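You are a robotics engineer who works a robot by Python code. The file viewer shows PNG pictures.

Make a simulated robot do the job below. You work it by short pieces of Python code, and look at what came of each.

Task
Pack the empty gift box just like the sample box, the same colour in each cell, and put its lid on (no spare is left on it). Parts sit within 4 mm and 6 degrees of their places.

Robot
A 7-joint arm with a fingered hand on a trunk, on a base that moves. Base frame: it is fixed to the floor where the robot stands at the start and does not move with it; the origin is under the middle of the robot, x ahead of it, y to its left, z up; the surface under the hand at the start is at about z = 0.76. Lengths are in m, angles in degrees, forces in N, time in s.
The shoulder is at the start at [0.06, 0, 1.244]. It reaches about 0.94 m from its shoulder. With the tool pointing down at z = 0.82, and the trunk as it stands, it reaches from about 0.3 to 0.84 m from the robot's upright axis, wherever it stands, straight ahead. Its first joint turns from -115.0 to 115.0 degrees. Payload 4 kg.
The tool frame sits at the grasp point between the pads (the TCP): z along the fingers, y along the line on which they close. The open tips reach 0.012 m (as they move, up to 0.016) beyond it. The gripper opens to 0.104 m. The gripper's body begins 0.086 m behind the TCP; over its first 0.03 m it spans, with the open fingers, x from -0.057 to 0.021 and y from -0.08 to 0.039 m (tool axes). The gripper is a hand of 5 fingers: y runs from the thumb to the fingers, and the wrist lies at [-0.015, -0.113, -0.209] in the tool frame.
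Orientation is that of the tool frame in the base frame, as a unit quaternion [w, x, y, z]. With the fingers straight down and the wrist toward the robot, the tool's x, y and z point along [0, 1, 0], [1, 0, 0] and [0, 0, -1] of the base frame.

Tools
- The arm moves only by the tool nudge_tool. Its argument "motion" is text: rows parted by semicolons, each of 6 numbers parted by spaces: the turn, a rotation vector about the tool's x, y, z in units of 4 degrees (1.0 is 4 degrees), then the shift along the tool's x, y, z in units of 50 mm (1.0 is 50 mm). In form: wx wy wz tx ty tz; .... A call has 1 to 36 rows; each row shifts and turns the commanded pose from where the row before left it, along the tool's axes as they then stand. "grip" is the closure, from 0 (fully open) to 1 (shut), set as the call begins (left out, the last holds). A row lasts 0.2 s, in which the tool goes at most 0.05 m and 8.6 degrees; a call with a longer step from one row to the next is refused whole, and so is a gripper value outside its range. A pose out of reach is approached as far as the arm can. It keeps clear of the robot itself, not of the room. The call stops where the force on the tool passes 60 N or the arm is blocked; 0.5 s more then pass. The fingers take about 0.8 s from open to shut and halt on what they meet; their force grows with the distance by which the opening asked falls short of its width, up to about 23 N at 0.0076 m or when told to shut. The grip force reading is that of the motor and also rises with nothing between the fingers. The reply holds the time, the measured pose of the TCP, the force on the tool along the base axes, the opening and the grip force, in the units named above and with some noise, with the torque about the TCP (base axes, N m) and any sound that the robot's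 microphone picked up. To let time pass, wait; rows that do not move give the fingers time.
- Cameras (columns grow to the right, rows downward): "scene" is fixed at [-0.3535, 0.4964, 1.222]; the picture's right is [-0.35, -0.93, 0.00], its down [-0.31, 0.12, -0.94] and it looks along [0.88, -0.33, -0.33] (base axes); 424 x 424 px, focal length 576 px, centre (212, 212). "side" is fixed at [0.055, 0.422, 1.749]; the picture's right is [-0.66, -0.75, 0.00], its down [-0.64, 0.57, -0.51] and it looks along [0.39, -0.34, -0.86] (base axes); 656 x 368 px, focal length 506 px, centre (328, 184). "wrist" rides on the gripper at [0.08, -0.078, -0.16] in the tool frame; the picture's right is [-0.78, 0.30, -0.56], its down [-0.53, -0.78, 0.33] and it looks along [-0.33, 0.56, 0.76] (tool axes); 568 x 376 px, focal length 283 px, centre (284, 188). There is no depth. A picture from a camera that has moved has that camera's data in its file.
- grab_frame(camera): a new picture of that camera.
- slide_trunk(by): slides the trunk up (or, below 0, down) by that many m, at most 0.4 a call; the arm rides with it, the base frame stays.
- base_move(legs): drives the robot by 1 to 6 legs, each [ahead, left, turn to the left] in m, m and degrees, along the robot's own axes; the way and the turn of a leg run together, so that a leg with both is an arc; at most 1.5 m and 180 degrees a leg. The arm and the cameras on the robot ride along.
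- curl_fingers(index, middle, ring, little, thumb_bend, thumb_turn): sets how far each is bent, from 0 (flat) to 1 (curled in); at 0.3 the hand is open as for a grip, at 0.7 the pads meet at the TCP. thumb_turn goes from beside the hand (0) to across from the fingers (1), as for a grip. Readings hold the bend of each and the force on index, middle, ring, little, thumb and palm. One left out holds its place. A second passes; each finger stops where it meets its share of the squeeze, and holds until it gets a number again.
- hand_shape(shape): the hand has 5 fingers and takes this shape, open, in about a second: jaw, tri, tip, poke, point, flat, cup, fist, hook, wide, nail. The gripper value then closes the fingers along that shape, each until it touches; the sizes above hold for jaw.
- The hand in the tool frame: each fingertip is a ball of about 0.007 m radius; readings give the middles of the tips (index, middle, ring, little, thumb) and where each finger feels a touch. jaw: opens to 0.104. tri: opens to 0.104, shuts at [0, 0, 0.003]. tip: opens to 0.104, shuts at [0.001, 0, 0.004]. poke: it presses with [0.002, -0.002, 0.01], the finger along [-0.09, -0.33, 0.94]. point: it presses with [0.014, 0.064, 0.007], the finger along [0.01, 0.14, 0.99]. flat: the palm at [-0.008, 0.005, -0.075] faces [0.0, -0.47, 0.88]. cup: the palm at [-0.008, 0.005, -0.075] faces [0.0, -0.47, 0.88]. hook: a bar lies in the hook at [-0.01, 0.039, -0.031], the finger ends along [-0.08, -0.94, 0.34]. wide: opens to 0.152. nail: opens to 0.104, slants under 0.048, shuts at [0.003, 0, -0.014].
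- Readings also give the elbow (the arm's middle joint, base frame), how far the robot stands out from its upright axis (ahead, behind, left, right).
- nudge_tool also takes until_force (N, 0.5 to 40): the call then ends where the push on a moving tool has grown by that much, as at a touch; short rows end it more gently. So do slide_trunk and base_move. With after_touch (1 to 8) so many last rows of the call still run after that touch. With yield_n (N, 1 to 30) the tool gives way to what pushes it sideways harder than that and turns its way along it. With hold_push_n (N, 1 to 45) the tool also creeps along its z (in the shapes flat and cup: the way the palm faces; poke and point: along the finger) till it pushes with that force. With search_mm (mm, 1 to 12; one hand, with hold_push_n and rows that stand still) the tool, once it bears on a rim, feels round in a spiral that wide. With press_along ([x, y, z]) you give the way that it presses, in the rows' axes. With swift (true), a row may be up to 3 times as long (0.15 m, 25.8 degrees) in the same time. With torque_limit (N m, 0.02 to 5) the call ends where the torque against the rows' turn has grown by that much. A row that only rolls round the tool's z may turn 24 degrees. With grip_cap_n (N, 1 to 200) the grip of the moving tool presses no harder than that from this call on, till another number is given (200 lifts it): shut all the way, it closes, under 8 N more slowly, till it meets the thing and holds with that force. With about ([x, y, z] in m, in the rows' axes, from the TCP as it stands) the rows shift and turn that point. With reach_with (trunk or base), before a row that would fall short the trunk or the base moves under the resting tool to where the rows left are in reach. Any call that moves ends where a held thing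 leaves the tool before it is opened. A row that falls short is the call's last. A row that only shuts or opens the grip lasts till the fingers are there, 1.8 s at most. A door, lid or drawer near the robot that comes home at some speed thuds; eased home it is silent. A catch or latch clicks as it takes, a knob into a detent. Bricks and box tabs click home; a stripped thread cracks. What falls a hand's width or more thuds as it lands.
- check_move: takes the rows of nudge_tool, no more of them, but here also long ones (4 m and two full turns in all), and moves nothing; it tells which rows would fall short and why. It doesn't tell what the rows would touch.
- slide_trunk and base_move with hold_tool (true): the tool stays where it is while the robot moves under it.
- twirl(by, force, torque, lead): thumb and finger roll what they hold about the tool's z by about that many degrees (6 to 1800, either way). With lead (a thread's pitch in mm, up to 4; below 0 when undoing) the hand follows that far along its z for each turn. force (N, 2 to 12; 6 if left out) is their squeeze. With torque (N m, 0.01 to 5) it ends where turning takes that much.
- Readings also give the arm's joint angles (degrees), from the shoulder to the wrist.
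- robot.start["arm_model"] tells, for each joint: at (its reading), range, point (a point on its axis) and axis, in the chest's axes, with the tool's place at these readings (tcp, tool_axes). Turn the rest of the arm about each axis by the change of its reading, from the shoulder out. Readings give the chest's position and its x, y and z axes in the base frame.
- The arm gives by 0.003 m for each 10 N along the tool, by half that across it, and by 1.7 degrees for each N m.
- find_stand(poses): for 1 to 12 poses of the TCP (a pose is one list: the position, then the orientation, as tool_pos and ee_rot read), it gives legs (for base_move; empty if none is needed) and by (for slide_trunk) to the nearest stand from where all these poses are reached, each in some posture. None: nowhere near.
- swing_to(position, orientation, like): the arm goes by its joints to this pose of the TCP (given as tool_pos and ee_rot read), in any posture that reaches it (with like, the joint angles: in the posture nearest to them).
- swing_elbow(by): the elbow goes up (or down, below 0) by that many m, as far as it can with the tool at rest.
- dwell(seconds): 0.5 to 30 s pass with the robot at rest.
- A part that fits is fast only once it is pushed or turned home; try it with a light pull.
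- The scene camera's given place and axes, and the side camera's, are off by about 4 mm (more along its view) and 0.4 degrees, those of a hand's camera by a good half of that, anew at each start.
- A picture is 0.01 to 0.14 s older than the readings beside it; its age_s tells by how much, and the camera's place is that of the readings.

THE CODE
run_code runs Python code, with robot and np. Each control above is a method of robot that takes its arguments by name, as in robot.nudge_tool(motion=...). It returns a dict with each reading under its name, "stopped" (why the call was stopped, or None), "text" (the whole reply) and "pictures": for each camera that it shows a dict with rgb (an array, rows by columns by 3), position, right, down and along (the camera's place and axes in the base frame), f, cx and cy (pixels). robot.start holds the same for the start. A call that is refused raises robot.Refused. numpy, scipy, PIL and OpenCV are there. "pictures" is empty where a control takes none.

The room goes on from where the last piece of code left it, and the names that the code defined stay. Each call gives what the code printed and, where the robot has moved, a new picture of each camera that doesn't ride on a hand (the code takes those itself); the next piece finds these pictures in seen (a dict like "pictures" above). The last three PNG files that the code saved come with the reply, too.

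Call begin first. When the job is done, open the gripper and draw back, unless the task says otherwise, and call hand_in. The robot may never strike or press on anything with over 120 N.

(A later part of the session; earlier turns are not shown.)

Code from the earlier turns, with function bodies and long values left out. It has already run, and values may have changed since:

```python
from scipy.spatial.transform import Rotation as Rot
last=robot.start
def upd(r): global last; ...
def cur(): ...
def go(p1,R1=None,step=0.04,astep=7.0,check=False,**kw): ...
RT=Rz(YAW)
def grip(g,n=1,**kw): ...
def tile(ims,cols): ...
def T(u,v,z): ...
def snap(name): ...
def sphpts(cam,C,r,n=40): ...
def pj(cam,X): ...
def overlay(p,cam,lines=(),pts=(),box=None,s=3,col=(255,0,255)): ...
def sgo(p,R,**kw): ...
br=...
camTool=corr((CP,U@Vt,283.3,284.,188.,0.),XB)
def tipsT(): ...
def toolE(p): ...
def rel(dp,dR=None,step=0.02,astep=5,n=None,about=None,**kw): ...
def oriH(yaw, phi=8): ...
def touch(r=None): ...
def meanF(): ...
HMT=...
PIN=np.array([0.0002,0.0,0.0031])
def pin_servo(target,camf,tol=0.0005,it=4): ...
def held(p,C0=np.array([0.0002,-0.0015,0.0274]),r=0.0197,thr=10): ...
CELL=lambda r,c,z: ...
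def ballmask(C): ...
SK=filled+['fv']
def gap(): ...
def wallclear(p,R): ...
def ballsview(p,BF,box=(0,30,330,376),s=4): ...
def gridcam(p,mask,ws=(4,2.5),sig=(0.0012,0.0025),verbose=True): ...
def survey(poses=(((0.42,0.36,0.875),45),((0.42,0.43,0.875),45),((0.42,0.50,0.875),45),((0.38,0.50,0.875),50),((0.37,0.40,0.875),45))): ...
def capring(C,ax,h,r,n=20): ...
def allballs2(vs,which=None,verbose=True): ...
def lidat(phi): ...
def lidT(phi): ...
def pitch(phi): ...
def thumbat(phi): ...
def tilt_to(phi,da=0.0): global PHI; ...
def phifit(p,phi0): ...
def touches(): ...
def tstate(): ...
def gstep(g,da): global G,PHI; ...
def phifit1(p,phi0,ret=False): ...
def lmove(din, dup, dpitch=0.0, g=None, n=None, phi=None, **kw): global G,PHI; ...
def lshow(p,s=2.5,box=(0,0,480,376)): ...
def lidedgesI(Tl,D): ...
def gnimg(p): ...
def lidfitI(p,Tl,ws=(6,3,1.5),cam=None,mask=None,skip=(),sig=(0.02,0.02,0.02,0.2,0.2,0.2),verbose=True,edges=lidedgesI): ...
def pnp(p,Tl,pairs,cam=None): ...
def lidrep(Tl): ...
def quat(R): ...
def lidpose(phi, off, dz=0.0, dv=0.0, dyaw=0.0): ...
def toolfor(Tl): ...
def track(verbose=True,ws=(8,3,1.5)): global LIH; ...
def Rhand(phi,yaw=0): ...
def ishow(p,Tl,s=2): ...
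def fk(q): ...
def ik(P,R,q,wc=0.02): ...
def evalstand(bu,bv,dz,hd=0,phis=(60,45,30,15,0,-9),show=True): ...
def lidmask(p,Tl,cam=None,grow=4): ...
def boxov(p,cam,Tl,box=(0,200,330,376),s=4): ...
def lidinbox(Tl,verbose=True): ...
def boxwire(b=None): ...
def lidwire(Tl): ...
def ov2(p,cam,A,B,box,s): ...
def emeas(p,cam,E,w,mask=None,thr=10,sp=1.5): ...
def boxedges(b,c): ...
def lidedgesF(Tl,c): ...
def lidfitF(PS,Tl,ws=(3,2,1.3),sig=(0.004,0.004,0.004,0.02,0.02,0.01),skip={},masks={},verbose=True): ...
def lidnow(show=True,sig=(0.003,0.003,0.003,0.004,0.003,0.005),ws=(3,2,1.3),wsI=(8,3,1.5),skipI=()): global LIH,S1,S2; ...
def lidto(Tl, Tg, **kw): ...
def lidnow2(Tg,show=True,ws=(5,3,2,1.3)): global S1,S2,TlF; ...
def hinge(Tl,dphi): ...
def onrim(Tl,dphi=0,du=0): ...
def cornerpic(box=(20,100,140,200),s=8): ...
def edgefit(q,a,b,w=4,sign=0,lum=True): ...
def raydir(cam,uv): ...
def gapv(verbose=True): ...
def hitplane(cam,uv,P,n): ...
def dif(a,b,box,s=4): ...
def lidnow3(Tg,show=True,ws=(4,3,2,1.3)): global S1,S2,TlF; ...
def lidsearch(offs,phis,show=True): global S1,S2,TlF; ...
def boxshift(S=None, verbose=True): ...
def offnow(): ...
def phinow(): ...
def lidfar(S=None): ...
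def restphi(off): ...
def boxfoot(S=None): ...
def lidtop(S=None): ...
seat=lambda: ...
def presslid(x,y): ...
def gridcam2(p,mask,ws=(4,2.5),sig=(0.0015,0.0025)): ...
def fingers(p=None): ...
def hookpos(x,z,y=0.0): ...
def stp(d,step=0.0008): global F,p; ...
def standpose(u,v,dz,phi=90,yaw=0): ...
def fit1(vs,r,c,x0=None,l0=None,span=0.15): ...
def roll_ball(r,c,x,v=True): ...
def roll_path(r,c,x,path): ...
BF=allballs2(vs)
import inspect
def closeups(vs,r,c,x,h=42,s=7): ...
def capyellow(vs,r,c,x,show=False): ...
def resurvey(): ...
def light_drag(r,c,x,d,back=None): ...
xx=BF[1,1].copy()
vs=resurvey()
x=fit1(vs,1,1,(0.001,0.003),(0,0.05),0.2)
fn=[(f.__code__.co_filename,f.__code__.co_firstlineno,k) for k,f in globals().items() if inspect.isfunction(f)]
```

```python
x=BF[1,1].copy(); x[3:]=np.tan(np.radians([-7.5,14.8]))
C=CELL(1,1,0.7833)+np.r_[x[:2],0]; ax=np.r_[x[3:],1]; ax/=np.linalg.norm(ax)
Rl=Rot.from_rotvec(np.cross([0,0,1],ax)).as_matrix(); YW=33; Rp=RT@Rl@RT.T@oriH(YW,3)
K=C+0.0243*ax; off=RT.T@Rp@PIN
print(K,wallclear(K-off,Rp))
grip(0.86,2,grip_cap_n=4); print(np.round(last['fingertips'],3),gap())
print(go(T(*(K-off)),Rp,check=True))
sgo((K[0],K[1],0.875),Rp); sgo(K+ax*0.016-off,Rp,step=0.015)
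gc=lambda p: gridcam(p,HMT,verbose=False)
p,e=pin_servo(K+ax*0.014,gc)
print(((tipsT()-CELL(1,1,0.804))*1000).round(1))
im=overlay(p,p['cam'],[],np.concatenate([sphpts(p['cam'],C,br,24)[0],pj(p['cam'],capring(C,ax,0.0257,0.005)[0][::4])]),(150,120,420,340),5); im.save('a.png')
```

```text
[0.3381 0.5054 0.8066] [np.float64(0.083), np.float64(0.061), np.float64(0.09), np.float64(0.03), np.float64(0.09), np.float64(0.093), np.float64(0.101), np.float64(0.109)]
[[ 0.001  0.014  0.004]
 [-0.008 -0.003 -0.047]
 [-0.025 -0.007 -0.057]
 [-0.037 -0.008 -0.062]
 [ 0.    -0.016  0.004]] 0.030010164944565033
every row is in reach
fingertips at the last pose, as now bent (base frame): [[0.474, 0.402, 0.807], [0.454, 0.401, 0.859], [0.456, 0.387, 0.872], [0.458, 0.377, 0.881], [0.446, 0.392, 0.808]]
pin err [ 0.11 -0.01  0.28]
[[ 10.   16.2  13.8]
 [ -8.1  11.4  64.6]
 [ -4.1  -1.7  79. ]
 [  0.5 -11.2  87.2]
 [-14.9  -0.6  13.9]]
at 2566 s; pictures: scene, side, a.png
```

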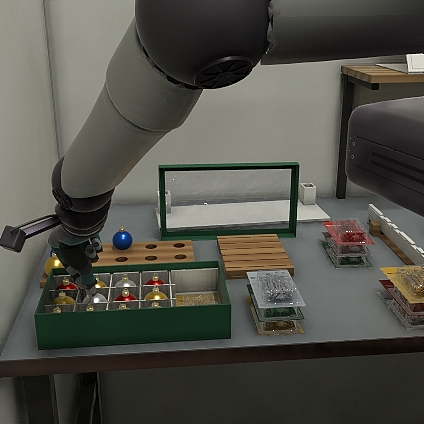

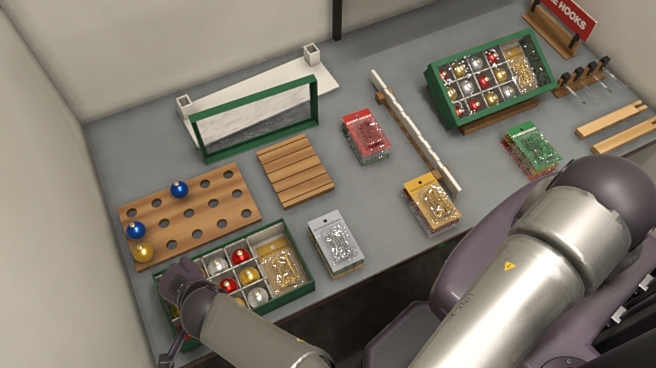

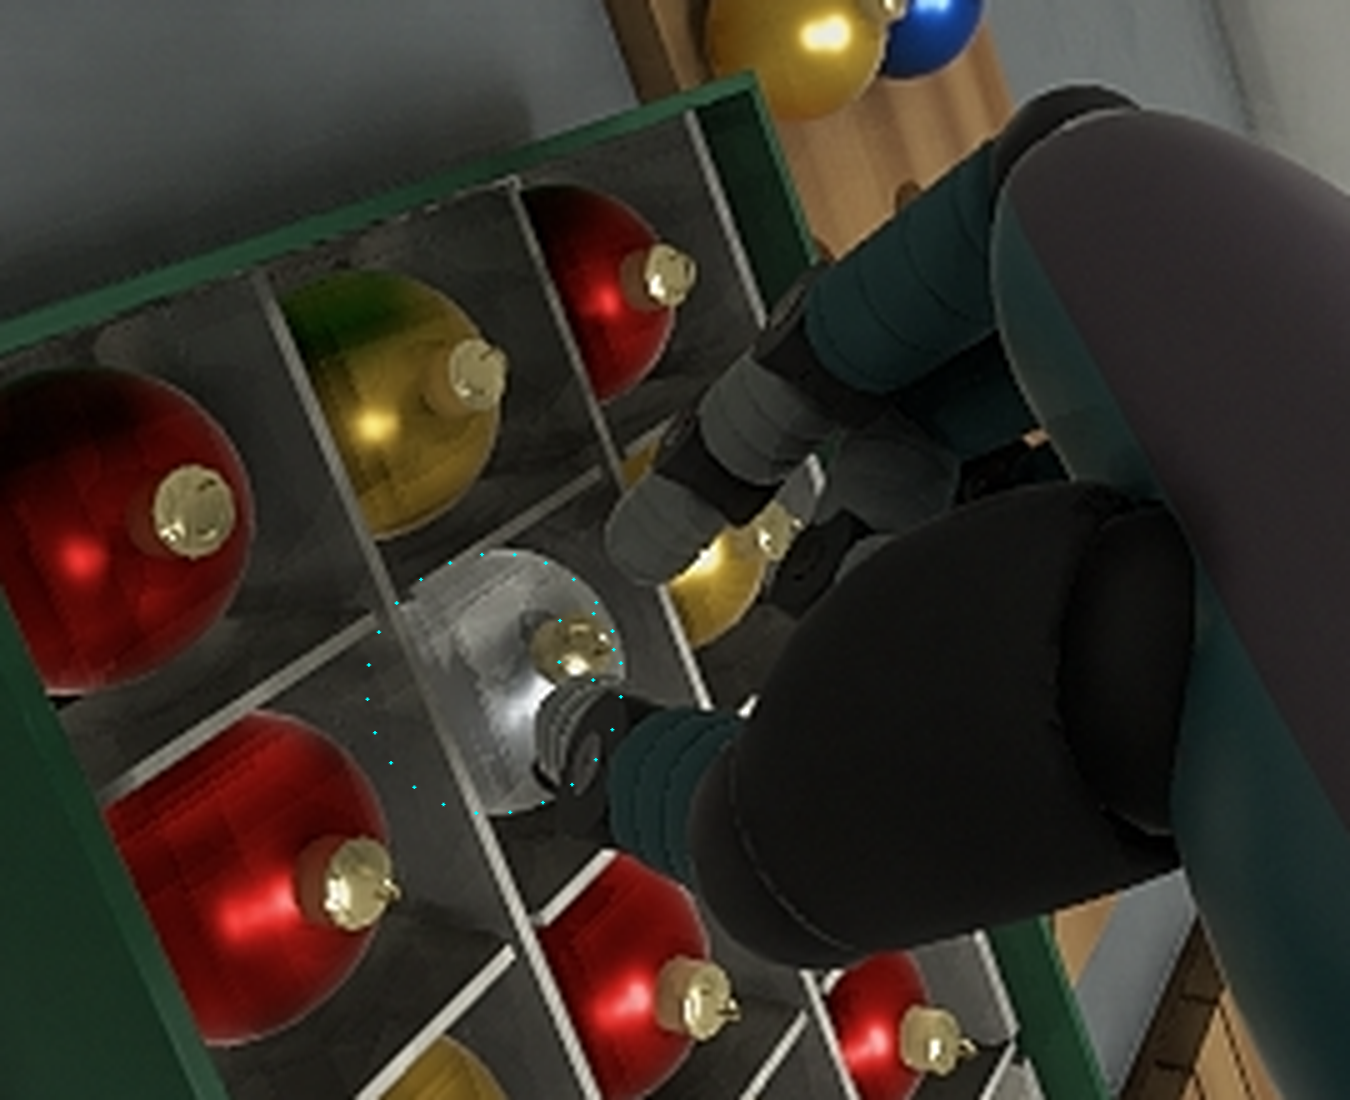

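```python
rel(-ax*0.0135+e*0.7,step=0.002,until_force=1.5)
p=snap('t'); gc(p); Tp=toolE(p); d=Tp[0]+Tp[1]@PIN-K; print('pin rel',(d*1000).round(1),touch())
for _ in range(2):
    if np.abs(d[:2]).max()>0.001 or abs(d[2])>0.0007:
        rel(-d*0.75,step=0.002); p=snap('t'); gc(p); Tp=toolE(p); d=Tp[0]+Tp[1]@PIN-K; print('pin rel',(d*1000).round(1),touch())
i1=overlay(p,p['cam'],[],np.concatenate([sphpts(p['cam'],C,br,24)[0]]),(210,190,350,310),5)
grip(1.0,7,grip_cap_n=4); print('gap %.4f'%gap(),last['finger forces'],touch())
p=snap('t'); gc(p)
i2=overlay(p,p['cam'],[],np.concatenate([sphpts(p['cam'],C,br,24)[0]]),(210,190,350,310),5)
tile([i1,i2],2).save('a.png')
```

```text
pin rel [-0.1  0.3  0.6] []
gap 0.0203 [4.7, 0.1, 0.0, 0.1, 4.6, 0.1] ['touch: [[0.0004, 0.0034, 0.006], -, -, -, [0.0007, -0.0046, 0.004]]']
at 2571 s; pictures: scene, side, a.png
```

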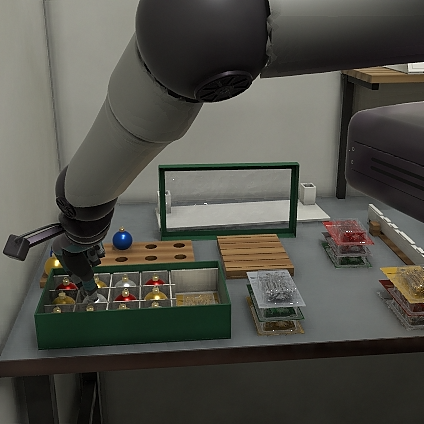

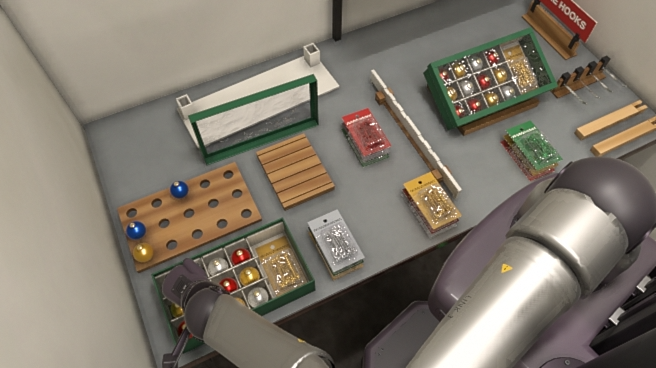

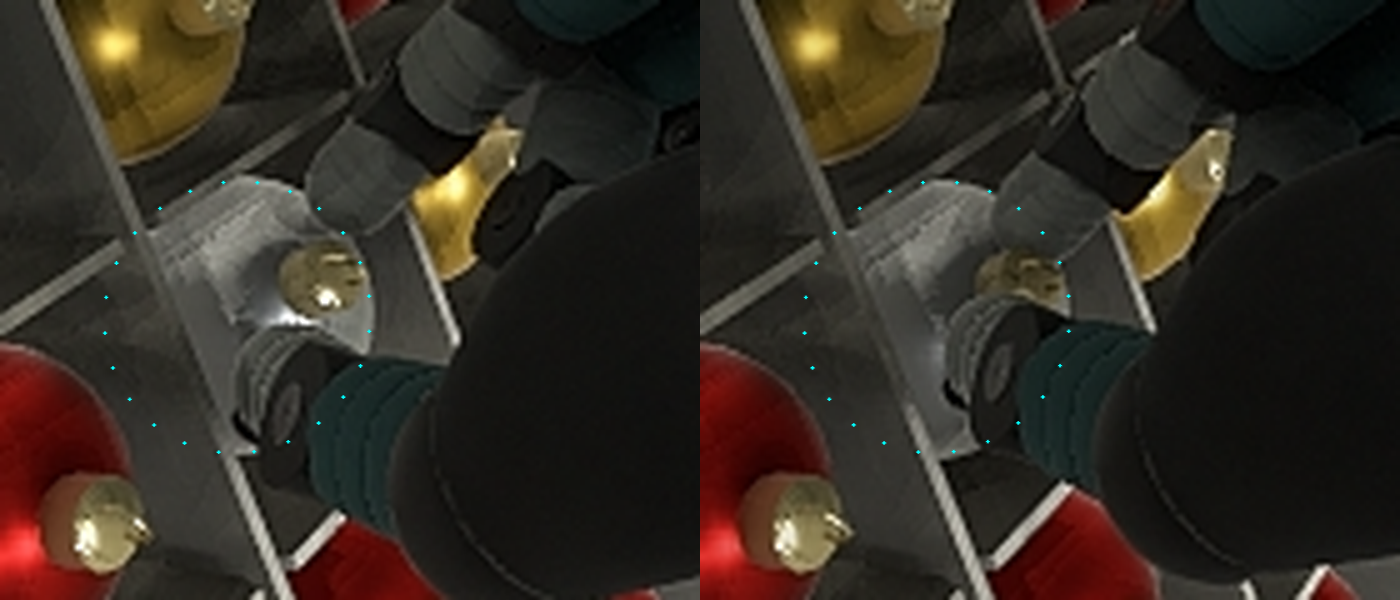

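```python
rel([-0.0015,0,0.004],step=0.0015); rel([-0.001,0,0.008],step=0.002); rel([0,0,0.05],step=0.01)
C00=np.array([0.0002,-0.0005,0.0031])+cur()[1].T@(RT@(-0.0243*ax))
p=snap('t'); Cb,n_,r_=held(p,C00,thr=6); print('held',(C00*1000).round(1),(Cb*1000).round(1),n_,round(r_,2),gap())
i1=overlay(p,camTool,[],sphpts(camTool,Cb,0.0197,24)[0],(210,190,350,310),5)
R=oriH(45,3); sgo(CELL(1,1,0.848)-RT.T@R@Cb,R,step=0.01,astep=2.5)
p=snap('t'); Cb,n_,r_=held(p,Cb,thr=6); print('held',(Cb*1000).round(1),n_,round(r_,2),gap(),touch())
i2=overlay(p,camTool,[],sphpts(camTool,Cb,0.0197,24)[0],(210,190,350,310),5)
tile([i1,i2],2).save('a.png')
```

```text
held [ 0.2 -1.8 27.4] [ 1.1 -2.5 27.2] 38 0.19 0.020328551350256123
held [ 1.  -2.8 27.1] 29 0.26 0.020328551350256123 ['touch: [[0.0, 0.0041, 0.004], -, -, -, [-0.0001, -0.0054, 0.0045]]']
at 2578 s; pictures: scene, side, a.png
```

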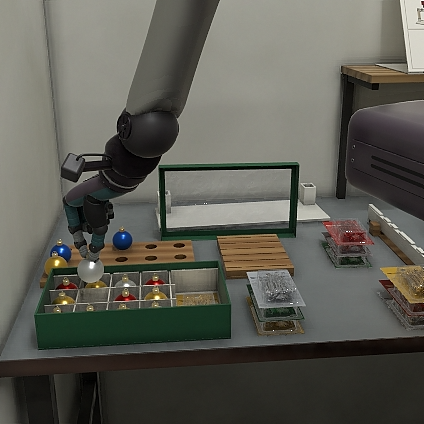

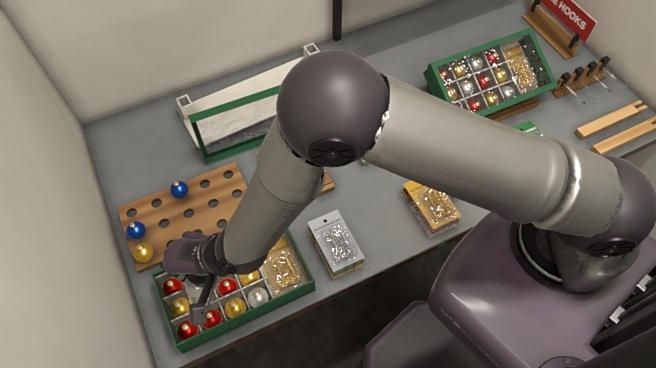

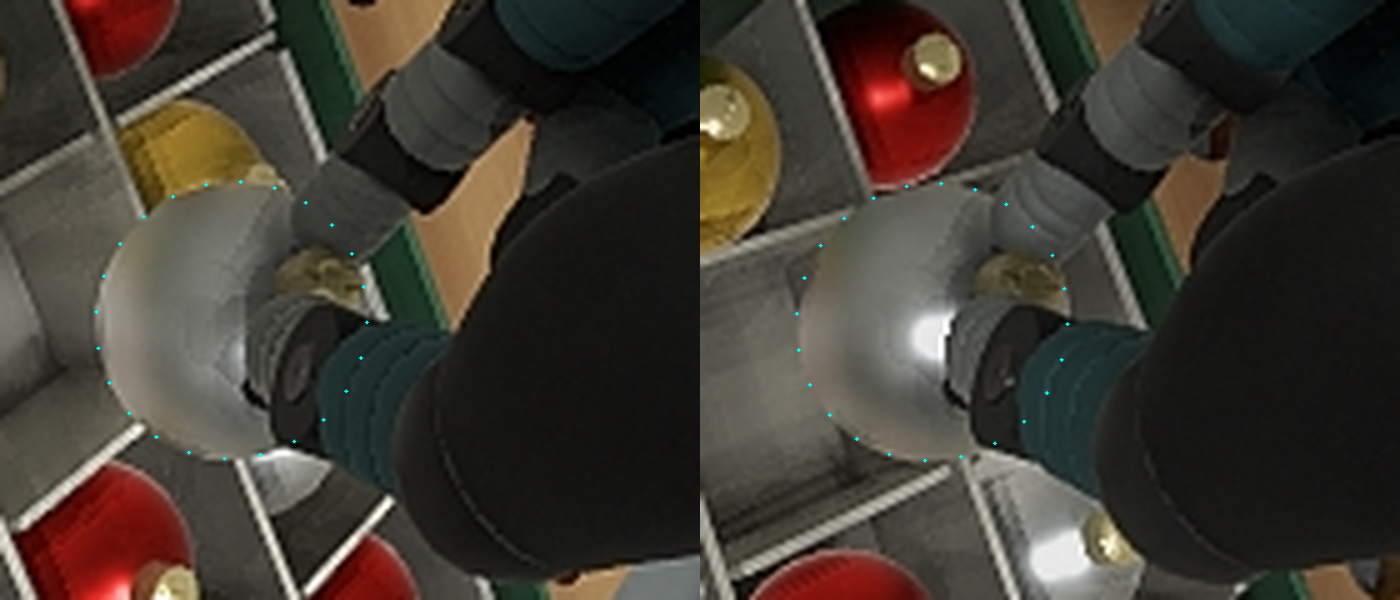

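```python
Cb=np.array([0.00105,-0.00265,0.02715])
a=RT.T@R@(np.array([0.0002,-0.0007,0.0031])-Cb); a/=np.linalg.norm(a); print('lean',np.degrees(a[:2]))
R2=RT@Rot.from_rotvec(0.7*np.cross(a,[0,0,1])).as_matrix()@RT.T@R
o=RT.T@R2@Cb; sgo(CELL(1,1,0.84)-o,R2,step=0.01,astep=2)
mk=ballmask(Cb)
def bpos():
    p=snap('t'); gridcam(p,mk,verbose=False); Tp=toolE(p); return Tp[0]+Tp[1]@Cb
tgt_=CELL(1,1,0.83)+[0.0003,0.0003,0]
for i in range(4):
    e=tgt_-bpos(); print((e*1000).round(1))
    if np.abs(e[:2]).max()<0.0005 and abs(e[2])<0.003: break
    rel(e*(1 if np.abs(e).max()>0.002 else 0.75),step=0.008)
B=bpos(); rel([0,0,0.791-B[2]],step=0.004,until_force=1.8)
B=bpos(); d=CELL(1,1,0.785)+[0.0003,0.0003,0]-B; print('to go',(d*1000).round(1),touch())
if np.abs(d[:2]).max()>0.0007: rel([d[0]*0.7,d[1]*0.7,-0.002],step=0.002); B=bpos(); d=CELL(1,1,0.785)+[0.0003,0.0003,0]-B; print('to go',(d*1000).round(1))
rel([0,0,d[2]],step=0.001,until_force=1.2)
B=bpos(); print('ball rel cell',((B-CELL(1,1,0.7835))*1000).round(1),meanF(),touch())
```

```text
lean [ 2.5819 -0.2708]
[ 2.2 -0.1 -9.2]
[0.1 0.3 0.6]
to go [-0.1 -0.  -6.2] ['touch: [[0.0006, 0.0041, 0.0042], -, -, -, [-0.0003, -0.0052, 0.0045]]']
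ball rel cell [0.5 0.3 2. ] [-0.24, -0.08, 0.0] ['touch: [[0.0004, 0.0035, 0.0043], -, -, -, [-0.0001, -0.0046, 0.0042]]']
at 2587 s; pictures: scene, side
```

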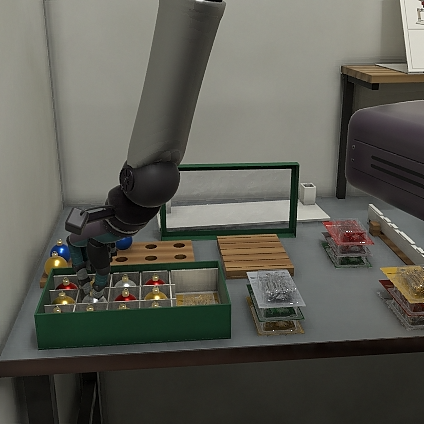

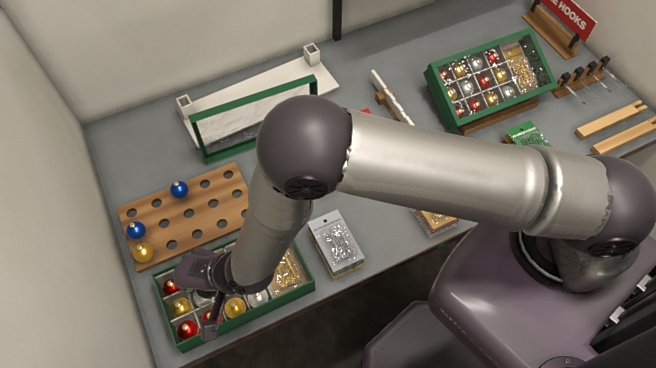

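```python
rel([0,0,-0.001],step=0.0005,until_force=1.2)
B=bpos(); print('ball rel cell',((B-CELL(1,1,0.7835))*1000).round(1),meanF())
grip(0.87,5); print('opened',touch()); rel([0,0,0.015],step=0.004); rel([0,0,0.05],step=0.025)
vs=survey(); BF=allballs2(vs); l=capyellow(vs,1,1,BF[1,1])
ballsview(vs[1],BF,s=3).save('a.png')
```

```text
ball rel cell [1.  0.4 1. ] [0.11, 0.05, -0.04]
opened []
  gridcam [-1.03  0.68  1.12] [-0.14 -0.03 -0.04] res 0.32 558
  gridcam [-0.78  1.52  0.59] [-0.21 -0.12  0.02] res 0.33 538
  gridcam [-0.86 -0.22  0.21] [-0.08 -0.07  0.09] res 0.32 396
  gridcam [-1.16  0.44 -0.85] [-0.05 -0.06  0.06] res 0.32 347
  gridcam [-1.18  0.67  0.24] [-0.08 -0.04 -0.05] res 0.35 421
0 0 off [-0.5  0.4 -0.2] |0.6| lean [-1.7 -1.1] |2.0| score 7.5
0 1 off [1.4 1.3 0.6] |1.9| lean [-0.2 -2.4] |2.4| score 6.4
0 2 off [-0.4  1.3  0.5] |1.4| lean [-2.1 -2.1] |3.0| score 6.4
0 3 off [-1.7  0.1 -0. ] |1.7| lean [ 0.4 -1.7] |1.8| score 7.4
1 0 off [-0.1 -1.2  0.6] |1.2| lean [-2.2  0.9] |2.4| score 7.3
1 1 off [1.4 0.6 1. ] |1.5| lean [-2.2 -2.1] |3.1| score 6.2
1 2 off [-1.7 -0.8 -0.5] |1.9| lean [-1.8 -1.8] |2.5| score 7.9
1 3 off [ 0.6 -0.   0.3] |0.6| lean [-1.3 -1. ] |1.6| score 7.5
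2 0 off [1.1 0.4 0.1] |1.1| lean [-2.6 -0.5] |2.6| score 7.6
2 1 off [ 0.7  0.4 -0.1] |0.8| lean [0.4 1. ] |1.1| score 7.8
2 2 off [1.5 0.8 0.1] |1.7| lean [-0.9  0.4] |1.0| score 7.3
2 3 off [1.3 1.2 0.1] |1.8| lean [-2.3 -1.3] |2.6| score 6.9
1 1 yellow lean [-1.3 -1.1] edge lean [-2.2 -2.1] res [ 0.2 -0.2  0.1  0.4 -0.2 -0.2 -0.2 -0.   0.  -0. ] area [(204, 229), (198, 226), (222, 242), (161, 184), (130, 155)]
at 2599 s; pictures: scene, side, a.png
```

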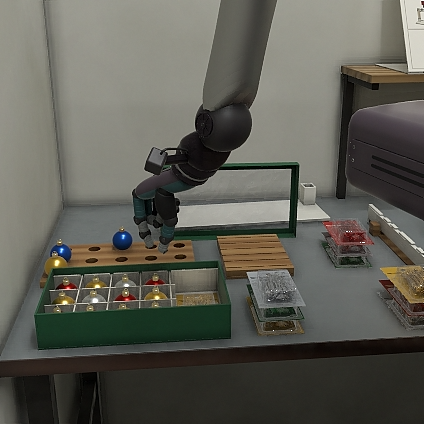

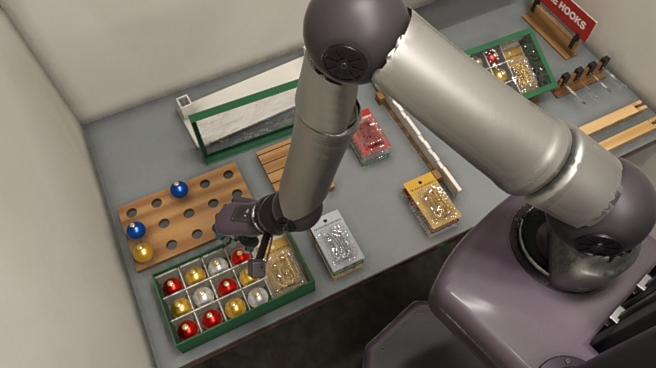

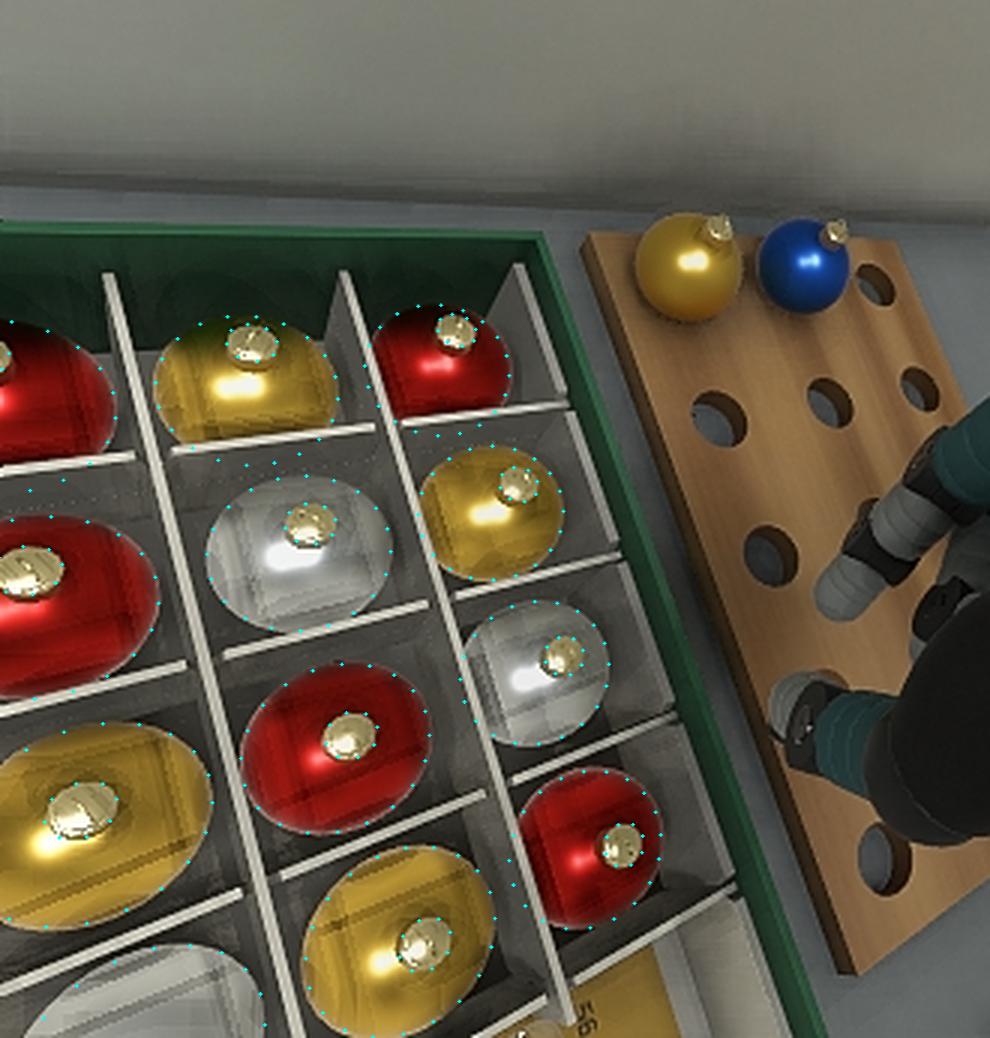

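```python
BFgood={k:v.copy() for k,v in BF.items()}
```

```text
at 2599 s; pictures: none, as the robot has not moved
```

```python
for n in ['lidinbox','boxedges','lidnow','lidsearch','lidfar','boxfoot','presslid','gridcam2','hookpos','standpose','roll_path','closeups']:
    print(n,globals()[n].__code__.co_filename)
print(last['joint angles'], {k:v for k,v in last.items() if k not in ('pictures','text')}.keys())
print(last['text'])
```

```text
lidinbox code183
boxedges code186
lidnow code187
lidsearch code202
lidfar code207
boxfoot code210
presslid code215
gridcam2 code216
hookpos code218
standpose code228
roll_path code237
closeups code240
[-32.1, 58.3, 3.5, 110.0, 11.1, -28.9, -8.4] dict_keys(['stopped', 'time', 'tool_pos', 'ee_rot', 'wrist_force', 'mean force', 'torque', 'gripper_width', 'gripper_force', 'shape', 'bend', 'finger forces', 'fingertips', 'joint angles', 'elbow', 'trunk travel left (down, up)', 'robot x, y, heading', 'stands out', 'chest position', 'chest axes'])
time: 2599.2
tool_pos: [0.4636, 0.2868, 0.8745]
ee_rot: [0.015, 0.502, 0.864, 0.02]
wrist_force: [0.0, -0.5, -0.1]
mean force: [0.11, 0.08, -0.01]
torque: [-0.03, -0.01, -0.02]
gripper_width: 0.0135
gripper_force: 0.1
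shape: tip
bend: [0.64, 0.93, 0.95, 0.97, 0.65, 1.0]
finger forces: [0.0, 0.0, 0.1, 0.1, 0.1, 0.0]
fingertips: [[0.0018, 0.0135, 0.004], [-0.0095, -0.0032, -0.0471], [-0.0251, -0.0073, -0.0558], [-0.0371, -0.0092, -0.0621], [0.0002, -0.0154, 0.0031]]
joint angles: [-32.1, 58.3, 3.5, 110.0, 11.1, -28.9, -8.4]
elbow: [0.3132, 0.1528, 1.4215]
trunk travel left (down, up): [-0.818, 0.172]
robot x, y, heading: [-0.0056, -0.0007, -0.1]
stands out: [0.512, 0.276, 0.325, 0.276]
chest position: [0.0025, 0.0008, 1.2367]
chest axes: [[1.0, 0.0, -0.0015], [0.0, 1.0, -0.0016], [0.0015, 0.0016, 1.0]]
at 2599 s; pictures: none, as the robot has not moved
```

```python
import linecache,re
def cell(n,nodef=True):
    L=linecache.getlines('code%d'%n); out=[]; indef=False
    for l in L:
        if l.startswith('def '): indef=True; out.append('<'+l.split('(')[0]+'>\n'); continue
        if indef and (l.startswith(' ') or not l.strip()): continue
        indef=False; out.append(l)
    print('#---',n); print(''.join(out).rstrip())
for n in range(224,233): cell(n)
```

```text
#--- 224

r=sgo((0.32,0.40,1.03),oriH(0.8,40),step=0.03,astep=4)
r=sgo((0.48,0.15,1.08),oriH(0.8,25),step=0.03,astep=4); q=np.array(last['joint angles']); print(q)
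like=[q[0],q[1],q[2],q[3],q[4]+180 if q[4]<0 else q[4]-180,-q[5],q[6]-180 if q[6]>0 else q[6]+180]; print(like)
r=upd(robot.swing_to(position=last['tool_pos'],orientation=last['ee_rot'],like=[float(x) for x in like])); print(r['stopped'],last['joint angles'],Tinv(last['tool_pos']))
#--- 225

RL=q2R([0.593,0.514,0.47,0.404]); print((RT.T@RL).round(3))
r=sgo((0.32,0.40,1.02),oriH(0.8,45),step=0.03,astep=4); print(last['joint angles'],Tinv(last['elbow']).round(3))
r=sgo((0.21,0.435,0.95),oriH(0.8,72),step=0.03,astep=3); print(last['joint angles'],Tinv(last['elbow']).round(3))
TH=np.array(last['fingertips'][4])
r=thumb_to((0.185,0.4343,0.86),RL,step=0.02,astep=2); print(last['joint angles'],Tinv(last['elbow']).round(3))
if last['joint angles'][5]<-106:
    upd(robot.swing_elbow(by=-0.04)); print(last['joint angles'],Tinv(last['elbow']).round(3))
r=thumb_to((0.185,0.4343,0.777),RL,step=0.015,astep=2); print(last['joint angles'],Tinv(last['elbow']).round(3))
p,o=lidnow3(Tlid)
#--- 226

l0=lidfar()
r=rel((0.03,0.0004,-0.0015),step=0.003); print((lidfar()-l0).round(2),last['finger forces'])
r=rel((0.028,0.0004,0),step=0.002,until_force=2); p,Tp,t=thumbnow(); print((lidfar()-l0).round(2),last['finger forces'],t+BIAS)
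r=rel((0.2515-(t+BIAS)[0],0,0.001),step=0.001); p,Tp,t=thumbnow(); print((lidfar()-l0).round(2),last['finger forces'],t+BIAS)
r=rel((0,-0.0012,0.003),step=0.001,grip=0.6); r=rel((0,-0.0008,0.003),step=0.001,grip=0.7)
r=rel((-0.001,0,0.022),step=0.0012)
p,o=lidsearch(np.arange(0.038,0.048,0.002),(-4,-3,-2,-1,0))
#--- 227

r=rel((0.0025,0.0005,0.0295),step=0.0015)
r=rel((0,-0.0008,0),step=0.001,n=2,grip=0.8); r=rel((0,-0.0008,0),step=0.001,n=2,grip=0.9)
p,o=lidsearch(np.arange(0.038,0.048,0.002),(10,11,12),show=False)
grip(1.0,3,grip_cap_n=10); print(last['finger forces'])
r=rel((0,0,0.012),step=0.002); print(last['finger forces'])
r=rel((0,0,0.02),step=0.004)
LIH=LIH_keep; p,Tp,Tl=track(ws=(14,8,3,1.5)); ishow(p,Tl).save('a.png')
#--- 228

for phi,dz in ((30,0.04),(55,0.06)):
    Tt=toolfor(lidpose(phi,0.044,dz=dz)); r=sgo(Tt[0],RT@Tt[1],step=0.015,astep=2.5)
    p,Tp,Tl=track()
<def standpose>
Tt=toolfor(standpose(0.52,0.25,0.11,80)); r=sgo(Tt[0],RT@Tt[1],step=0.02,astep=3); p,Tp,Tl=track(); print(last['joint angles'])
r=upd(robot.slide_trunk(by=0.3,hold_tool=True)); print(r['stopped'],last['joint angles'],last['chest position'])
x,y,hd=last['robot x, y, heading']; r=upd(robot.base_move(legs=[[-x,-y,0]])); print(r['stopped'],last['robot x, y, heading'])
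p,Tp,Tl=track()
Tt=toolfor(standpose(0.667,0.25,0.05,90)); r=sgo(Tt[0],RT@Tt[1],step=0.015,astep=3); p,Tp,Tl=track(); print(last['joint angles'])
ishow(p,Tl).save('a.png')
#--- 229

r=lidto(Tl,standpose(0.667,0.25,0.006,90),step=0.006,astep=1); p,Tp,Tl=track(); F00=Ft(0.6); print(F00)
for k in range(9):
    rel((0,0,-0.0015 if k<2 else -0.0009),step=0.0005); f=Ft(0.6)-F00; print(k,f.round(2))
    if f[2]>0.55: break
p,Tp,Tl=track()
for g in (0.95,0.9):
    grip(g,2); p,Tp,Tl=track()
ishow(p,Tl).save('a.png')
#--- 230

Tstand=Tl; Tgrip=(RT.T@cur()[0],RT.T@cur()[1]); LIH_st=LIH; Qgrip=list(last['joint angles'])
grip(0.7,2); grip(0.2,2); p,Tp,Tl=track()
r=rel((0,0,0.08),step=0.008)
r=sgo((0.48,0.33,0.99),oriH(15,8),step=0.03,astep=4); print(last['joint angles'],Tinv(last['elbow']).round(3))
upd(robot.hand_shape(shape='tip')); grip(0.87,2,grip_cap_n=200)
print(inspect.getsource(boxfit)); print(inspect.getsource(captop),inspect.getsource(ball1),inspect.getsource(capscore))
#--- 231

r=sgo((0.42,0.20,1.08),oriH(20,5),step=0.03,astep=4); print(last['joint angles'])
r=upd(robot.swing_to(position=last['tool_pos'],orientation=last['ee_rot'],like=[-15.,25.,0.,125.,0.,-25.,0.])); print(r['stopped'],last['joint angles'])
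r=sgo((0.42,0.36,0.93),oriH(45,3),step=0.03,astep=4); print(last['joint angles'])
vs=survey(); nb=boxfit(vs,[HMT]*5,SK)
BF=allballs2(vs); ballsview(vs[1],BF,s=3).save('a.png')
#--- 232

bx_old=np.array(bx); bx=np.r_[nb,bx[3:]]
for q in vs: gridcam(q,HMT,verbose=False)
<def fit1>
BF=allballs2(vs,verbose=False)
for x0 in ((-0.003,0.004),(-0.003,0.008),(-0.003,0.012)): b=fit1(vs,1,0,np.array(x0),span=0.25)
BF[1,0]=fit1(vs,1,0,np.array((-0.003,0.008)),span=0.25)
print({k:(v[:2]*1000).round(1).tolist()+np.degrees(v[3:]).round(1).tolist() for k,v in BF_ref.items()})
tile([ballsview(vs[i],BF,box=(0,60,300,376),s=3) for i in (2,3)],2).save('a.png')
at 2599 s; pictures: none, as the robot has not moved
```

```python
for n in range(176,188): cell(n)
```

```text
#--- 176

for wp in [(0.665,-0.314,0.975),(0.62,-0.314,1.035),(0.58,-0.314,1.06)]:
    r=sgo(wp,R,step=0.01,astep=2,until_force=3)
    p,Tp,Tl=track()
    if r['stopped']: break
ishow(p,Tl).save('a.png'); print(last['joint angles'],last['elbow'])
#--- 177

r=sgo((0.58,-0.05,1.06),R,step=0.015,astep=2)
p,Tp,Tl=track()
r=sgo((0.58,0.05,1.00),R,step=0.015,astep=2)
p,Tp,Tl=track(); print(last['text'])
am=robot.start['arm_model']; print(am)
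print([k for k,v in globals().items() if callable(v) and not k.startswith('_')])
#--- 178

AT=np.array(am['at']); PT=np.array(am['point']); AX=np.array(am['axis']); AX=AX/np.linalg.norm(AX,axis=1,keepdims=True); RG=np.array(am['range'])
R00=np.array(am['tool_axes']).T; P00=np.array(am['tcp'])
<def fk>
q0=np.array(last['joint angles']); a,b,c=fk(q0); print(a+last['chest position'],last['tool_pos'],c[3]+last['chest position'],last['elbow'])
<def ik>
<def evalstand>
for s in [(0,0,-0.3),(0,0,-0.4),(-0.1,0,-0.35),(-0.2,0.1,-0.3),(-0.3,0.15,-0.3),(-0.15,0,-0.45),(0,-0.1,-0.4)]:
    print(s); evalstand(*s)
#--- 179

mv=RT@np.array([-0.10,0.20,0]); r=upd(robot.base_move(legs=[[mv[0],mv[1],0]])); print(r['stopped'],r['robot x, y, heading'] if 'robot x, y, heading' in r else r['text'])
p,Tp,Tl=track(); ishow(p,Tl).save('a.png'); print(last['joint angles'])
#--- 180

r=upd(robot.slide_trunk(by=-0.30,hold_tool=True)); print(r['stopped'],last['joint angles'],last['elbow'],last['chest position'])
p,Tp,Tl=track()
Tt=toolfor(lidpose(55,0.04,dz=0.05)); print(Tt[0])
r=sgo(Tt[0],RT@Tt[1],step=0.015,astep=2)
p,Tp,Tl=track(); ishow(p,Tl).save('a.png'); print(last['joint angles'],last['elbow'])
#--- 181

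print(inspect.getsource(gridcam),inspect.getsource(gridlines),inspect.getsource(boxlines),inspect.getsource(boxmeas))
for phi,dz in ((42,0.035),(30,0.025)):
    Tt=toolfor(lidpose(phi,0.04,dz=dz))
    r=sgo(Tt[0],RT@Tt[1],step=0.015,astep=2.5)
    p,Tp,Tl=track(); print(last['joint angles'],last['elbow'])
ishow(p,Tl).save('a.png')
#--- 182

<def lidmask>
<def lidinbox>
<def boxov>
print(SK)
lidinbox(Tl)
c0=p['cam']; cam=gridcam(p,lidmask(p,Tl)); Tl2=compose(toolE(p),LIH); lidinbox(Tl2)
tile([boxov(p,c0,Tl),boxov(p,cam,Tl2)],1).save('a.png')
for phi,dz in ((20,0.01),(10,0.005),(0,0.005),(-9,0.005)):
    Tt=toolfor(lidpose(phi,0.04,dz=dz)); print(phi,go(T(*Tt[0]),RT@Tt[1],astep=2,check=True)[:300])
#--- 183

OFF=0.044
<def lidinbox>
for phi,dz in ((21,0.022),(13,0.02)):
    Tt=toolfor(lidpose(phi,OFF,dz=dz))
    r=sgo(Tt[0],RT@Tt[1],step=0.01,astep=1.5)
    p,Tp,Tl=track(); lidinbox(Tl); print(last['joint angles'],last['elbow'])
L=[v[:2] for k,v in boxlines(bx).items() if k[0] in('ou','ov')]+[v[:2] for v in lidedgesI(Tl,LD).values()]
overlay(p,p['cam'],L,box=(0,0,480,376),s=2.5).save('a.png')
#--- 184

rel((0,0,0.01))
r=upd(robot.swing_elbow(by=-0.05)); print(r['stopped'],last['joint angles'],Tinv(last['elbow']).round(3))
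p,Tp,Tl=track(); lidinbox(Tl)
#--- 185

<def boxwire>
<def lidwire>
<def ov2>
S1=grabavg('side'); S2=grabavg('scene')
ov2(S1,FC['side'],lidwire(Tl),boxwire(),(135,205,345,368),6).save('a.png')
ov2(S2,FC['scene'],lidwire(Tl),boxwire(),(10,230,190,360),7).save('b.png')
tile([ov2(REF['side'],FC['side'],[],boxwire(),(135,205,345,368),4),ov2(REF['scene'],FC['scene'],[],boxwire(),(25,245,245,360),4)],1).save('c.png')
#--- 186

<def emeas>
<def boxedges>
FC2={}; EB={}
for c in ('side','scene'):
    x=np.zeros(7); E=boxedges(bx,c)
    for w in (2.5,1.5):
        M=emeas(REF[c],corr(FC[c],x[:6]),E,w)
        f=lambda x:np.concatenate([rob(s0*lineres(corr(FC[c],x[:6]),*E[k][:2],uv)-x[6])*(0.3 if k=='nb' else 1)/1.5 for k,uv,s0 in M]+[x[:3]/0.0015,x[3:6]/0.002,[x[6]/0.5]])
        x=least_squares(f,x,x_scale='jac').x
    FC2[c]=corr(FC[c],x[:6]); EB[c]=x[6]
    print(c,(x[:3]*1000).round(2),np.degrees(x[3:6]).round(3),'bias %.2f'%x[6],{k:(len(uv),round(float(np.median(s0*lineres(FC2[c],*E[k][:2],uv))-x[6]),2)) for k,uv,s0 in M})
<def lidedgesF>
<def lidfitF>
ms=np.zeros((424,424),bool); ms[:,108:]=True
md=np.zeros((368,656),bool); md[285:,232:292]=True
TlF=lidfitF({'side':S1,'scene':S2},Tl,masks={'scene':ms,'side':md}); lidinbox(Tl); lidinbox(TlF)
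ov2(S1,FC2['side'],lidwire(TlF),boxwire(),(135,205,345,368),6).save('a.png')
ov2(S2,FC2['scene'],lidwire(TlF),boxwire(),(10,230,190,360),7).save('b.png')
#--- 187

<def lidnow>
BIAS=np.array([-0.0005,-0.0008,-0.0027])
<def lidto>
r=lidto((Tl[0]+BIAS,Tl[1]),lidpose(13,OFF,dz=0.006),step=0.005,astep=1)
p,Tp,Tl,TlF=lidnow()
at 2599 s; pictures: none, as the robot has not moved
```

```python
for n in range(188,203): cell(n)
```

```text
#--- 188

LIH_keep=LIH
r=rel((0,0.0002,-0.0045),Rx(0.3),about=TlF[0],step=0.0015)
p,Tp,Tl,TlF=lidnow(show=False,skipI=('fb',))
r=rel((0,0,-0.002),step=0.001)
p,Tp,Tl,TlF=lidnow(skipI=('fb',))
#--- 189

r=rel((0,-0.0004,-0.0005),step=0.001)
grip(0.9,2)
print(last['fingertips'],last['bend'])
p,Tp,Tl,TlF=lidnow(skipI=('fb',),wsI=(14,6,3,1.5))
#--- 190

<def lidnow2>
<def hinge>
r=rel((0,0.0014,0),step=0.001,n=2,grip=0.8)
p,o=lidnow2(hinge(TlF,-1.3),show=False)
r=rel((0,0.0008,0),step=0.001,n=2,grip=0.7)
p,o=lidnow2(hinge(TlF,-1.3))
#--- 191

<def onrim>
r=rel((-0.009,-0.0001,-0.012),step=0.0012)
p,o=lidnow2(onrim(TlF,-3.5,-0.008),ws=(6,3,2,1.3))
#--- 192

r=rel((-0.0003,0.0004,-0.0095),step=0.0012)
p,o=lidnow2(onrim(TlF,-3.4,0),ws=(5,3,2,1.3))
q=grabavg('wrist'); im=np.array(crop(q,(20,100,140,200),9)).astype(float); Image.fromarray(np.clip(255*(im/160)**0.6,0,255).astype(np.uint8)).save('b.png')
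#--- 193

<def cornerpic>
r=rel((0,0.0003,-0.0025),step=0.001)
p,o=lidnow2(onrim(TlF,-0.9,0),ws=(4,2,1.3),show=False); c1=cornerpic()
r=rel((0,0,-0.002),step=0.001)
p,o=lidnow2(onrim(TlF,-0.7,0),ws=(4,2,1.3)); c2=cornerpic()
tile([c1,c2],2).save('c.png')
#--- 194

pw0=grabavg('wrist')
r=rel((0,0,-0.003),step=0.001)
p,o=lidnow2(onrim(TlF,-1.0,0),ws=(4,2,1.3)); c3=cornerpic()
tile([c2,c3],2).save('c.png')
#--- 195

r=rel((0.0004,0,-0.008),step=0.0012)
p,o=lidnow2(onrim(TlF,-2.8,0),ws=(4,2,1.3),show=False)
<def edgefit>
<def raydir>
<def gapv>
W=[]
for dv in (0,0.002,-0.004,0.002):
    if dv: rel((0,dv,0),step=0.0006)
    q,cam=gapv(); W.append((q,cam)); print(dv,last['finger forces'])
tile([Image.fromarray(np.clip(255*(np.array(crop(q,(20,60,110,190),5)).astype(float)/160)**0.6,0,255).astype(np.uint8)) for q,c in W],4).save('c.png')
#--- 196

<def hitplane>
Rb=Rz(bx[2]); cb=np.array([bx[0],bx[1],0])
for (q,cam),(ox,oy) in zip(W,((0,0),(1.5,2.5),(-2.5,-4),(-2,-1))):
    c1,d1,n1=edgefit(q,(50+ox,77+oy),(74+ox,64+oy),w=4); c2,d2,n2=edgefit(q,(25,170),(55,150),w=7); c3,d3,n3=edgefit(q,(48+ox,90+oy),(59+ox,135+oy),w=4)
    a=Rb.T@(hitplane(cam,c1,TlF[0]-TlF[1][:,0]*LD[0],TlF[1][:,0])-cb); b=Rb.T@(hitplane(cam,c2,cb-Rb[:,0]*bx[3],Rb[:,0])-cb)
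    print(n1,n2,n3,'lid v %.2f box v %.2f diff %.2f'%(a[1]*1000,b[1]*1000,(a[1]-b[1])*1000),cam[0].round(4))
#--- 197

r=rel((0.0012,-0.0003,-0.012),step=0.0012)
p,o=lidnow2(onrim(TlF,-4.2,0),ws=(4,2,1.3),show=False); pa=p
r=rel((0,0,-0.006),step=0.0008)
p,o=lidnow2(onrim(TlF,-1.2,0),ws=(4,2,1.3))
tile([crop(q,(0,0,480,376),2) for q in (pa,p)],2).save('b.png')
#--- 198

<def dif>
A0=S2; ims=[]
for k in range(2):
    r=rel((0,0,-0.0025),step=0.0008)
    A1=grabavg('scene'); ims.append(dif(A0,A1,(10,250,160,370))); A0=A1
p,o=lidnow2(TlF,ws=(3,2,1.3))
tile(ims,2).save('c.png')
#--- 199

A0=grabavg('side')
r=rel((-0.004,0,0),step=0.002,n=2,grip=0.57)
p,Tp,t=thumbnow(); print((t+BIAS).round(4),[(Tp[0]+BIAS+Tp[1]@np.array(f)).round(4) for f in last['fingertips'][:4]],last['finger forces'])
r=rel((-0.02,0,0),step=0.003,until_force=2.5); print(last['finger forces'])
r=rel((-0.045,0,-0.001),step=0.004,until_force=2.5); print(last['finger forces'],last['joint angles'])
p,o=lidnow2(TlF,ws=(3,2,1.3))
dif(A0,S1,(135,205,345,368)).save('c.png')
#--- 200

hx,hy,H,fw,fv=LD
p,Tp,t=thumbnow()
best=None
for off in (0.083,0.087,0.091,0.095):
    Tg=lidpose(-12.5,off); Tf=lidfitF({'side':S1,'scene':S2},Tg,ws=(4,3,2,1.3),sig=(0.004,0.002,0.0007,0.003,0.012,0.006),masks={'scene':ms,'side':md},skip={'scene':('f',)},verbose=False)
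    n=sum(len(m[1]) for m in S1['M'])+sum(len(m[1]) for m in S2['M']); print(off,n); lidinbox(Tf)
    if best is None or n>best[0]: best=(n,Tf)
TlF=best[1]; tl=TlF[1].T@(t+BIAS-TlF[0])+[LD[0],0,LD[2]]; print('thumb in lid',tl.round(4),'phi',np.degrees(np.arctan2(-TlF[1][2,0],TlF[1][2,2])))
tile([ov2(S1,FC2['side'],lidwire(TlF),[],(135,205,345,368),4),ov2(S2,FC2['scene'],lidwire(TlF),[],(10,245,150,375),5)],2).save('a.png')
ov2(p,p['cam'],lidwire((TlF[0]-BIAS,TlF[1])),[(a-BIAS,b-BIAS) for a,b in boxwire()],(0,60,480,376),2.5).save('b.png')
#--- 201

<def lidnow3>
BIAS=np.array([-0.0005,-0.0008,-0.001])
r=rel((0.010,0.0001,0.001),step=0.0015)
p,o=lidnow3(onrim(TlF,0.35,0.010),show=False)
r=rel((0.015,0.0002,0.002),step=0.0015)
p,o=lidnow3(onrim(TlF,0.7,0.015))
#--- 202

<def lidsearch>
p,o=lidsearch(np.arange(0.06,0.09,0.002),(-12,-11,-10),show=False)
for g,dz in ((0.65,-0.003),(0.72,-0.003)):
    r=rel((0,0.0003*0,dz),step=0.002,n=2,grip=g,grip_cap_n=3); print(g,last['finger forces'],last['gripper_width'])
p,o=lidsearch(np.arange(0.07,0.09,0.002),(-12,-11,-10,-9))
at 2599 s; pictures: none, as the robot has not moved
```

```python
for n in range(203,216): cell(n)
```

```text
#--- 203

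for g,dz in ((0.77,-0.001),(0.81,-0.0005),(0.85,0),(0.89,0)):
    r=rel((0,0,dz),step=0.002,n=2,grip=g,grip_cap_n=3); print(g,last['finger forces'],last['gripper_width'],touch())
    if sum(last['finger forces'][:4])>0.7: break
p,o=lidsearch(np.arange(0.07,0.09,0.002),(-13,-12,-11,-10))
#--- 204

<def boxshift>
print(inspect.getsource(BX)); boxshift(S1)
r=rel((0.0,-0.0013,0),step=0.0007)
r=rel((0.005,0.0,0.0005),step=0.0006); print(last['finger forces'],Ft(0.5))
p,o=lidsearch(np.arange(0.066,0.08,0.002),(-12,-11,-10)); boxshift(S1)
#--- 205

<def offnow>
<def phinow>
p,Tp,t=thumbnow()
r=rel((0.012,-0.0004,0.0025),Rz(0.3),about=t,step=0.001,grip=0.88); print(last['finger forces'])
for k in range(3):
    o0=offnow(); p,o=lidsearch(np.arange(o0-0.016,o0+0.001,0.002),phinow()+np.array([0,1,2]),show=(k==2)); s=boxshift(S1)
    if k==2 or np.nanmax(np.abs(s))>0.5: break
    r=rel((0.012,0.0001,0.0022),step=0.001); print(last['finger forces'])
#--- 206

r=rel((0,0.001,0),step=0.0006)
for g in (0.8,0.72,0.64,0.56,0.48):
    r=rel((0,0.0006,0),step=0.001,n=2,grip=g,grip_cap_n=200); p,Tp,t=thumbnow(); print(g,(t+BIAS).round(4),last['finger forces'])
p,o=lidsearch(np.arange(0.032,0.044,0.002),(-11,-10,-9)); s=boxshift(S1)
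#--- 207

<def lidfar>
l0=lidfar(); print(l0)
for k in range(5):
    r=rel((-0.008,0,0),step=0.002); l=lidfar(); print(k,(l-l0).round(2),last['finger forces'][4])
    if not np.all(np.abs(l-l0)<0.8): break
p,Tp,t=thumbnow(); print(t+BIAS); crop(p,(0,0,480,376),2).save('b.png')
#--- 208

r=rel((-0.003,0.001,0.027),step=0.005)
p,Tp,t=thumbnow(); print(t+BIAS)
r=rel((0.014,0,0),step=0.002); print((lidfar()-l0).round(2),last['finger forces'][4])
for k in range(3):
    r=rel((0.002,0,0),step=0.0007); l=lidfar()-l0; print(k,l.round(2),last['finger forces'][4])
    if not np.all(np.abs(l)<0.5): break
p,o=lidsearch(np.arange(0.028,0.040,0.002),(-11,-10,-9)); s=boxshift(S1)
#--- 209

<def restphi>
for k in range(3):
    o0=offnow(); r=rel((0.008,0.0001,0.0014),step=0.001)
    p,o=lidsearch(np.arange(o0-0.010,o0-0.0055,0.001),[restphi(o0-0.008)],show=(k==2)); s=boxshift(S1)
    if last['finger forces'][4]>0.7: break
#--- 210

<def boxfoot>
<def lidtop>
print(boxfoot(S2),lidtop(S2)); l0=lidfar(S1); T0=TlF
for k in range(7):
    r=rel((0.001 if k<4 else 0.0007,0,0.0001),step=0.0004); S=grabavg('scene'); l=lidfar()-l0; top=lidtop(S)
    print(k,l.round(2),'thumb f',last['finger forces'][4],'foot',boxfoot(S),'top',top,[x for x in last['text'].split('\n') if 'sound' in x or 'heard' in x])
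    if last['finger forces'][4]>0.65 or np.isnan(l).any() or l.mean()<k*0.5-1: break
    if l.mean()>3.6: break
p,o=lidsearch(np.arange(0.0,0.006,0.001),[-7.4])
#--- 211

print(last['text'])
r=rel((-0.02,0,0),step=0.003); print(r['text'])
S1=grabavg('side'); S2=grabavg('scene')
seat=lambda: (np.array([bx[0],bx[1],bx[5]+0.002]),Rz(bx[2]))
TlF=lidfitF({'side':S1,'scene':S2},seat(),ws=(3,2,1.3),sig=(0.003,0.003,0.003,0.01,0.02,0.01),masks={'scene':ms,'side':md}); lidinbox(TlF); print(boxfoot(S2))
tile([ov2(S1,FC2['side'],lidwire(TlF),[],(135,205,345,368),4),ov2(S2,FC2['scene'],lidwire(TlF),[],(10,245,150,375),5)],2).save('a.png')
tile([crop(REF['side'],(135,205,345,368),4),crop(S1,(135,205,345,368),4)],2).save('b.png')
#--- 212

r=rel((-0.02,0,0),step=0.01)
r=rel((0,0,0.11),step=0.02)
r=sgo((0.27,0.43,1.0),oriH(0,55),step=0.02,astep=3); print(last['joint angles'],Tinv(last['elbow']).round(3))
r=sgo((0.33,0.41,1.0),oriH(0,25),step=0.02,astep=3); print(last['joint angles'],Tinv(last['elbow']).round(3))
r=upd(robot.slide_trunk(by=0.3,hold_tool=True)); print(r['stopped'],last['joint angles'],Tinv(last['elbow']).round(3),last['chest position'])
print(inspect.getsource(survey),inspect.getsource(allballs2),inspect.getsource(ballsview),inspect.getsource(sphfit),inspect.getsource(ensure_elbow))
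#--- 213

x,y,hd=last['robot x, y, heading']
r=upd(robot.base_move(legs=[[-x,-y,0]])); print(r['stopped'],last['robot x, y, heading'])
r=sgo((0.36,0.38,0.95),oriH(30,3),step=0.02,astep=4)
r=upd(robot.hand_shape(shape='point')); print(last['fingertips'],last['joint angles'],Tinv(last['elbow']).round(3))
print(inspect.getsource(roll_ball),inspect.getsource(tipnow),inspect.getsource(wallclear))
#--- 214

TIP=np.array(last['fingertips'][0]); print((RT.T@RK).round(2))
<def presslid>
p=presslid(0,-0.136); print(boxfoot())
save(p,'a.png')
#--- 215

<def presslid>
ps=[]
for xy in ((0.073,0),(0,0.136),(-0.073,0)):
    ps.append(presslid(*xy)); print(boxfoot())
tile([crop(q,(0,0,480,376),1.3) for q in ps],3).save('a.png')
at 2599 s; pictures: none, as the robot has not moved
```

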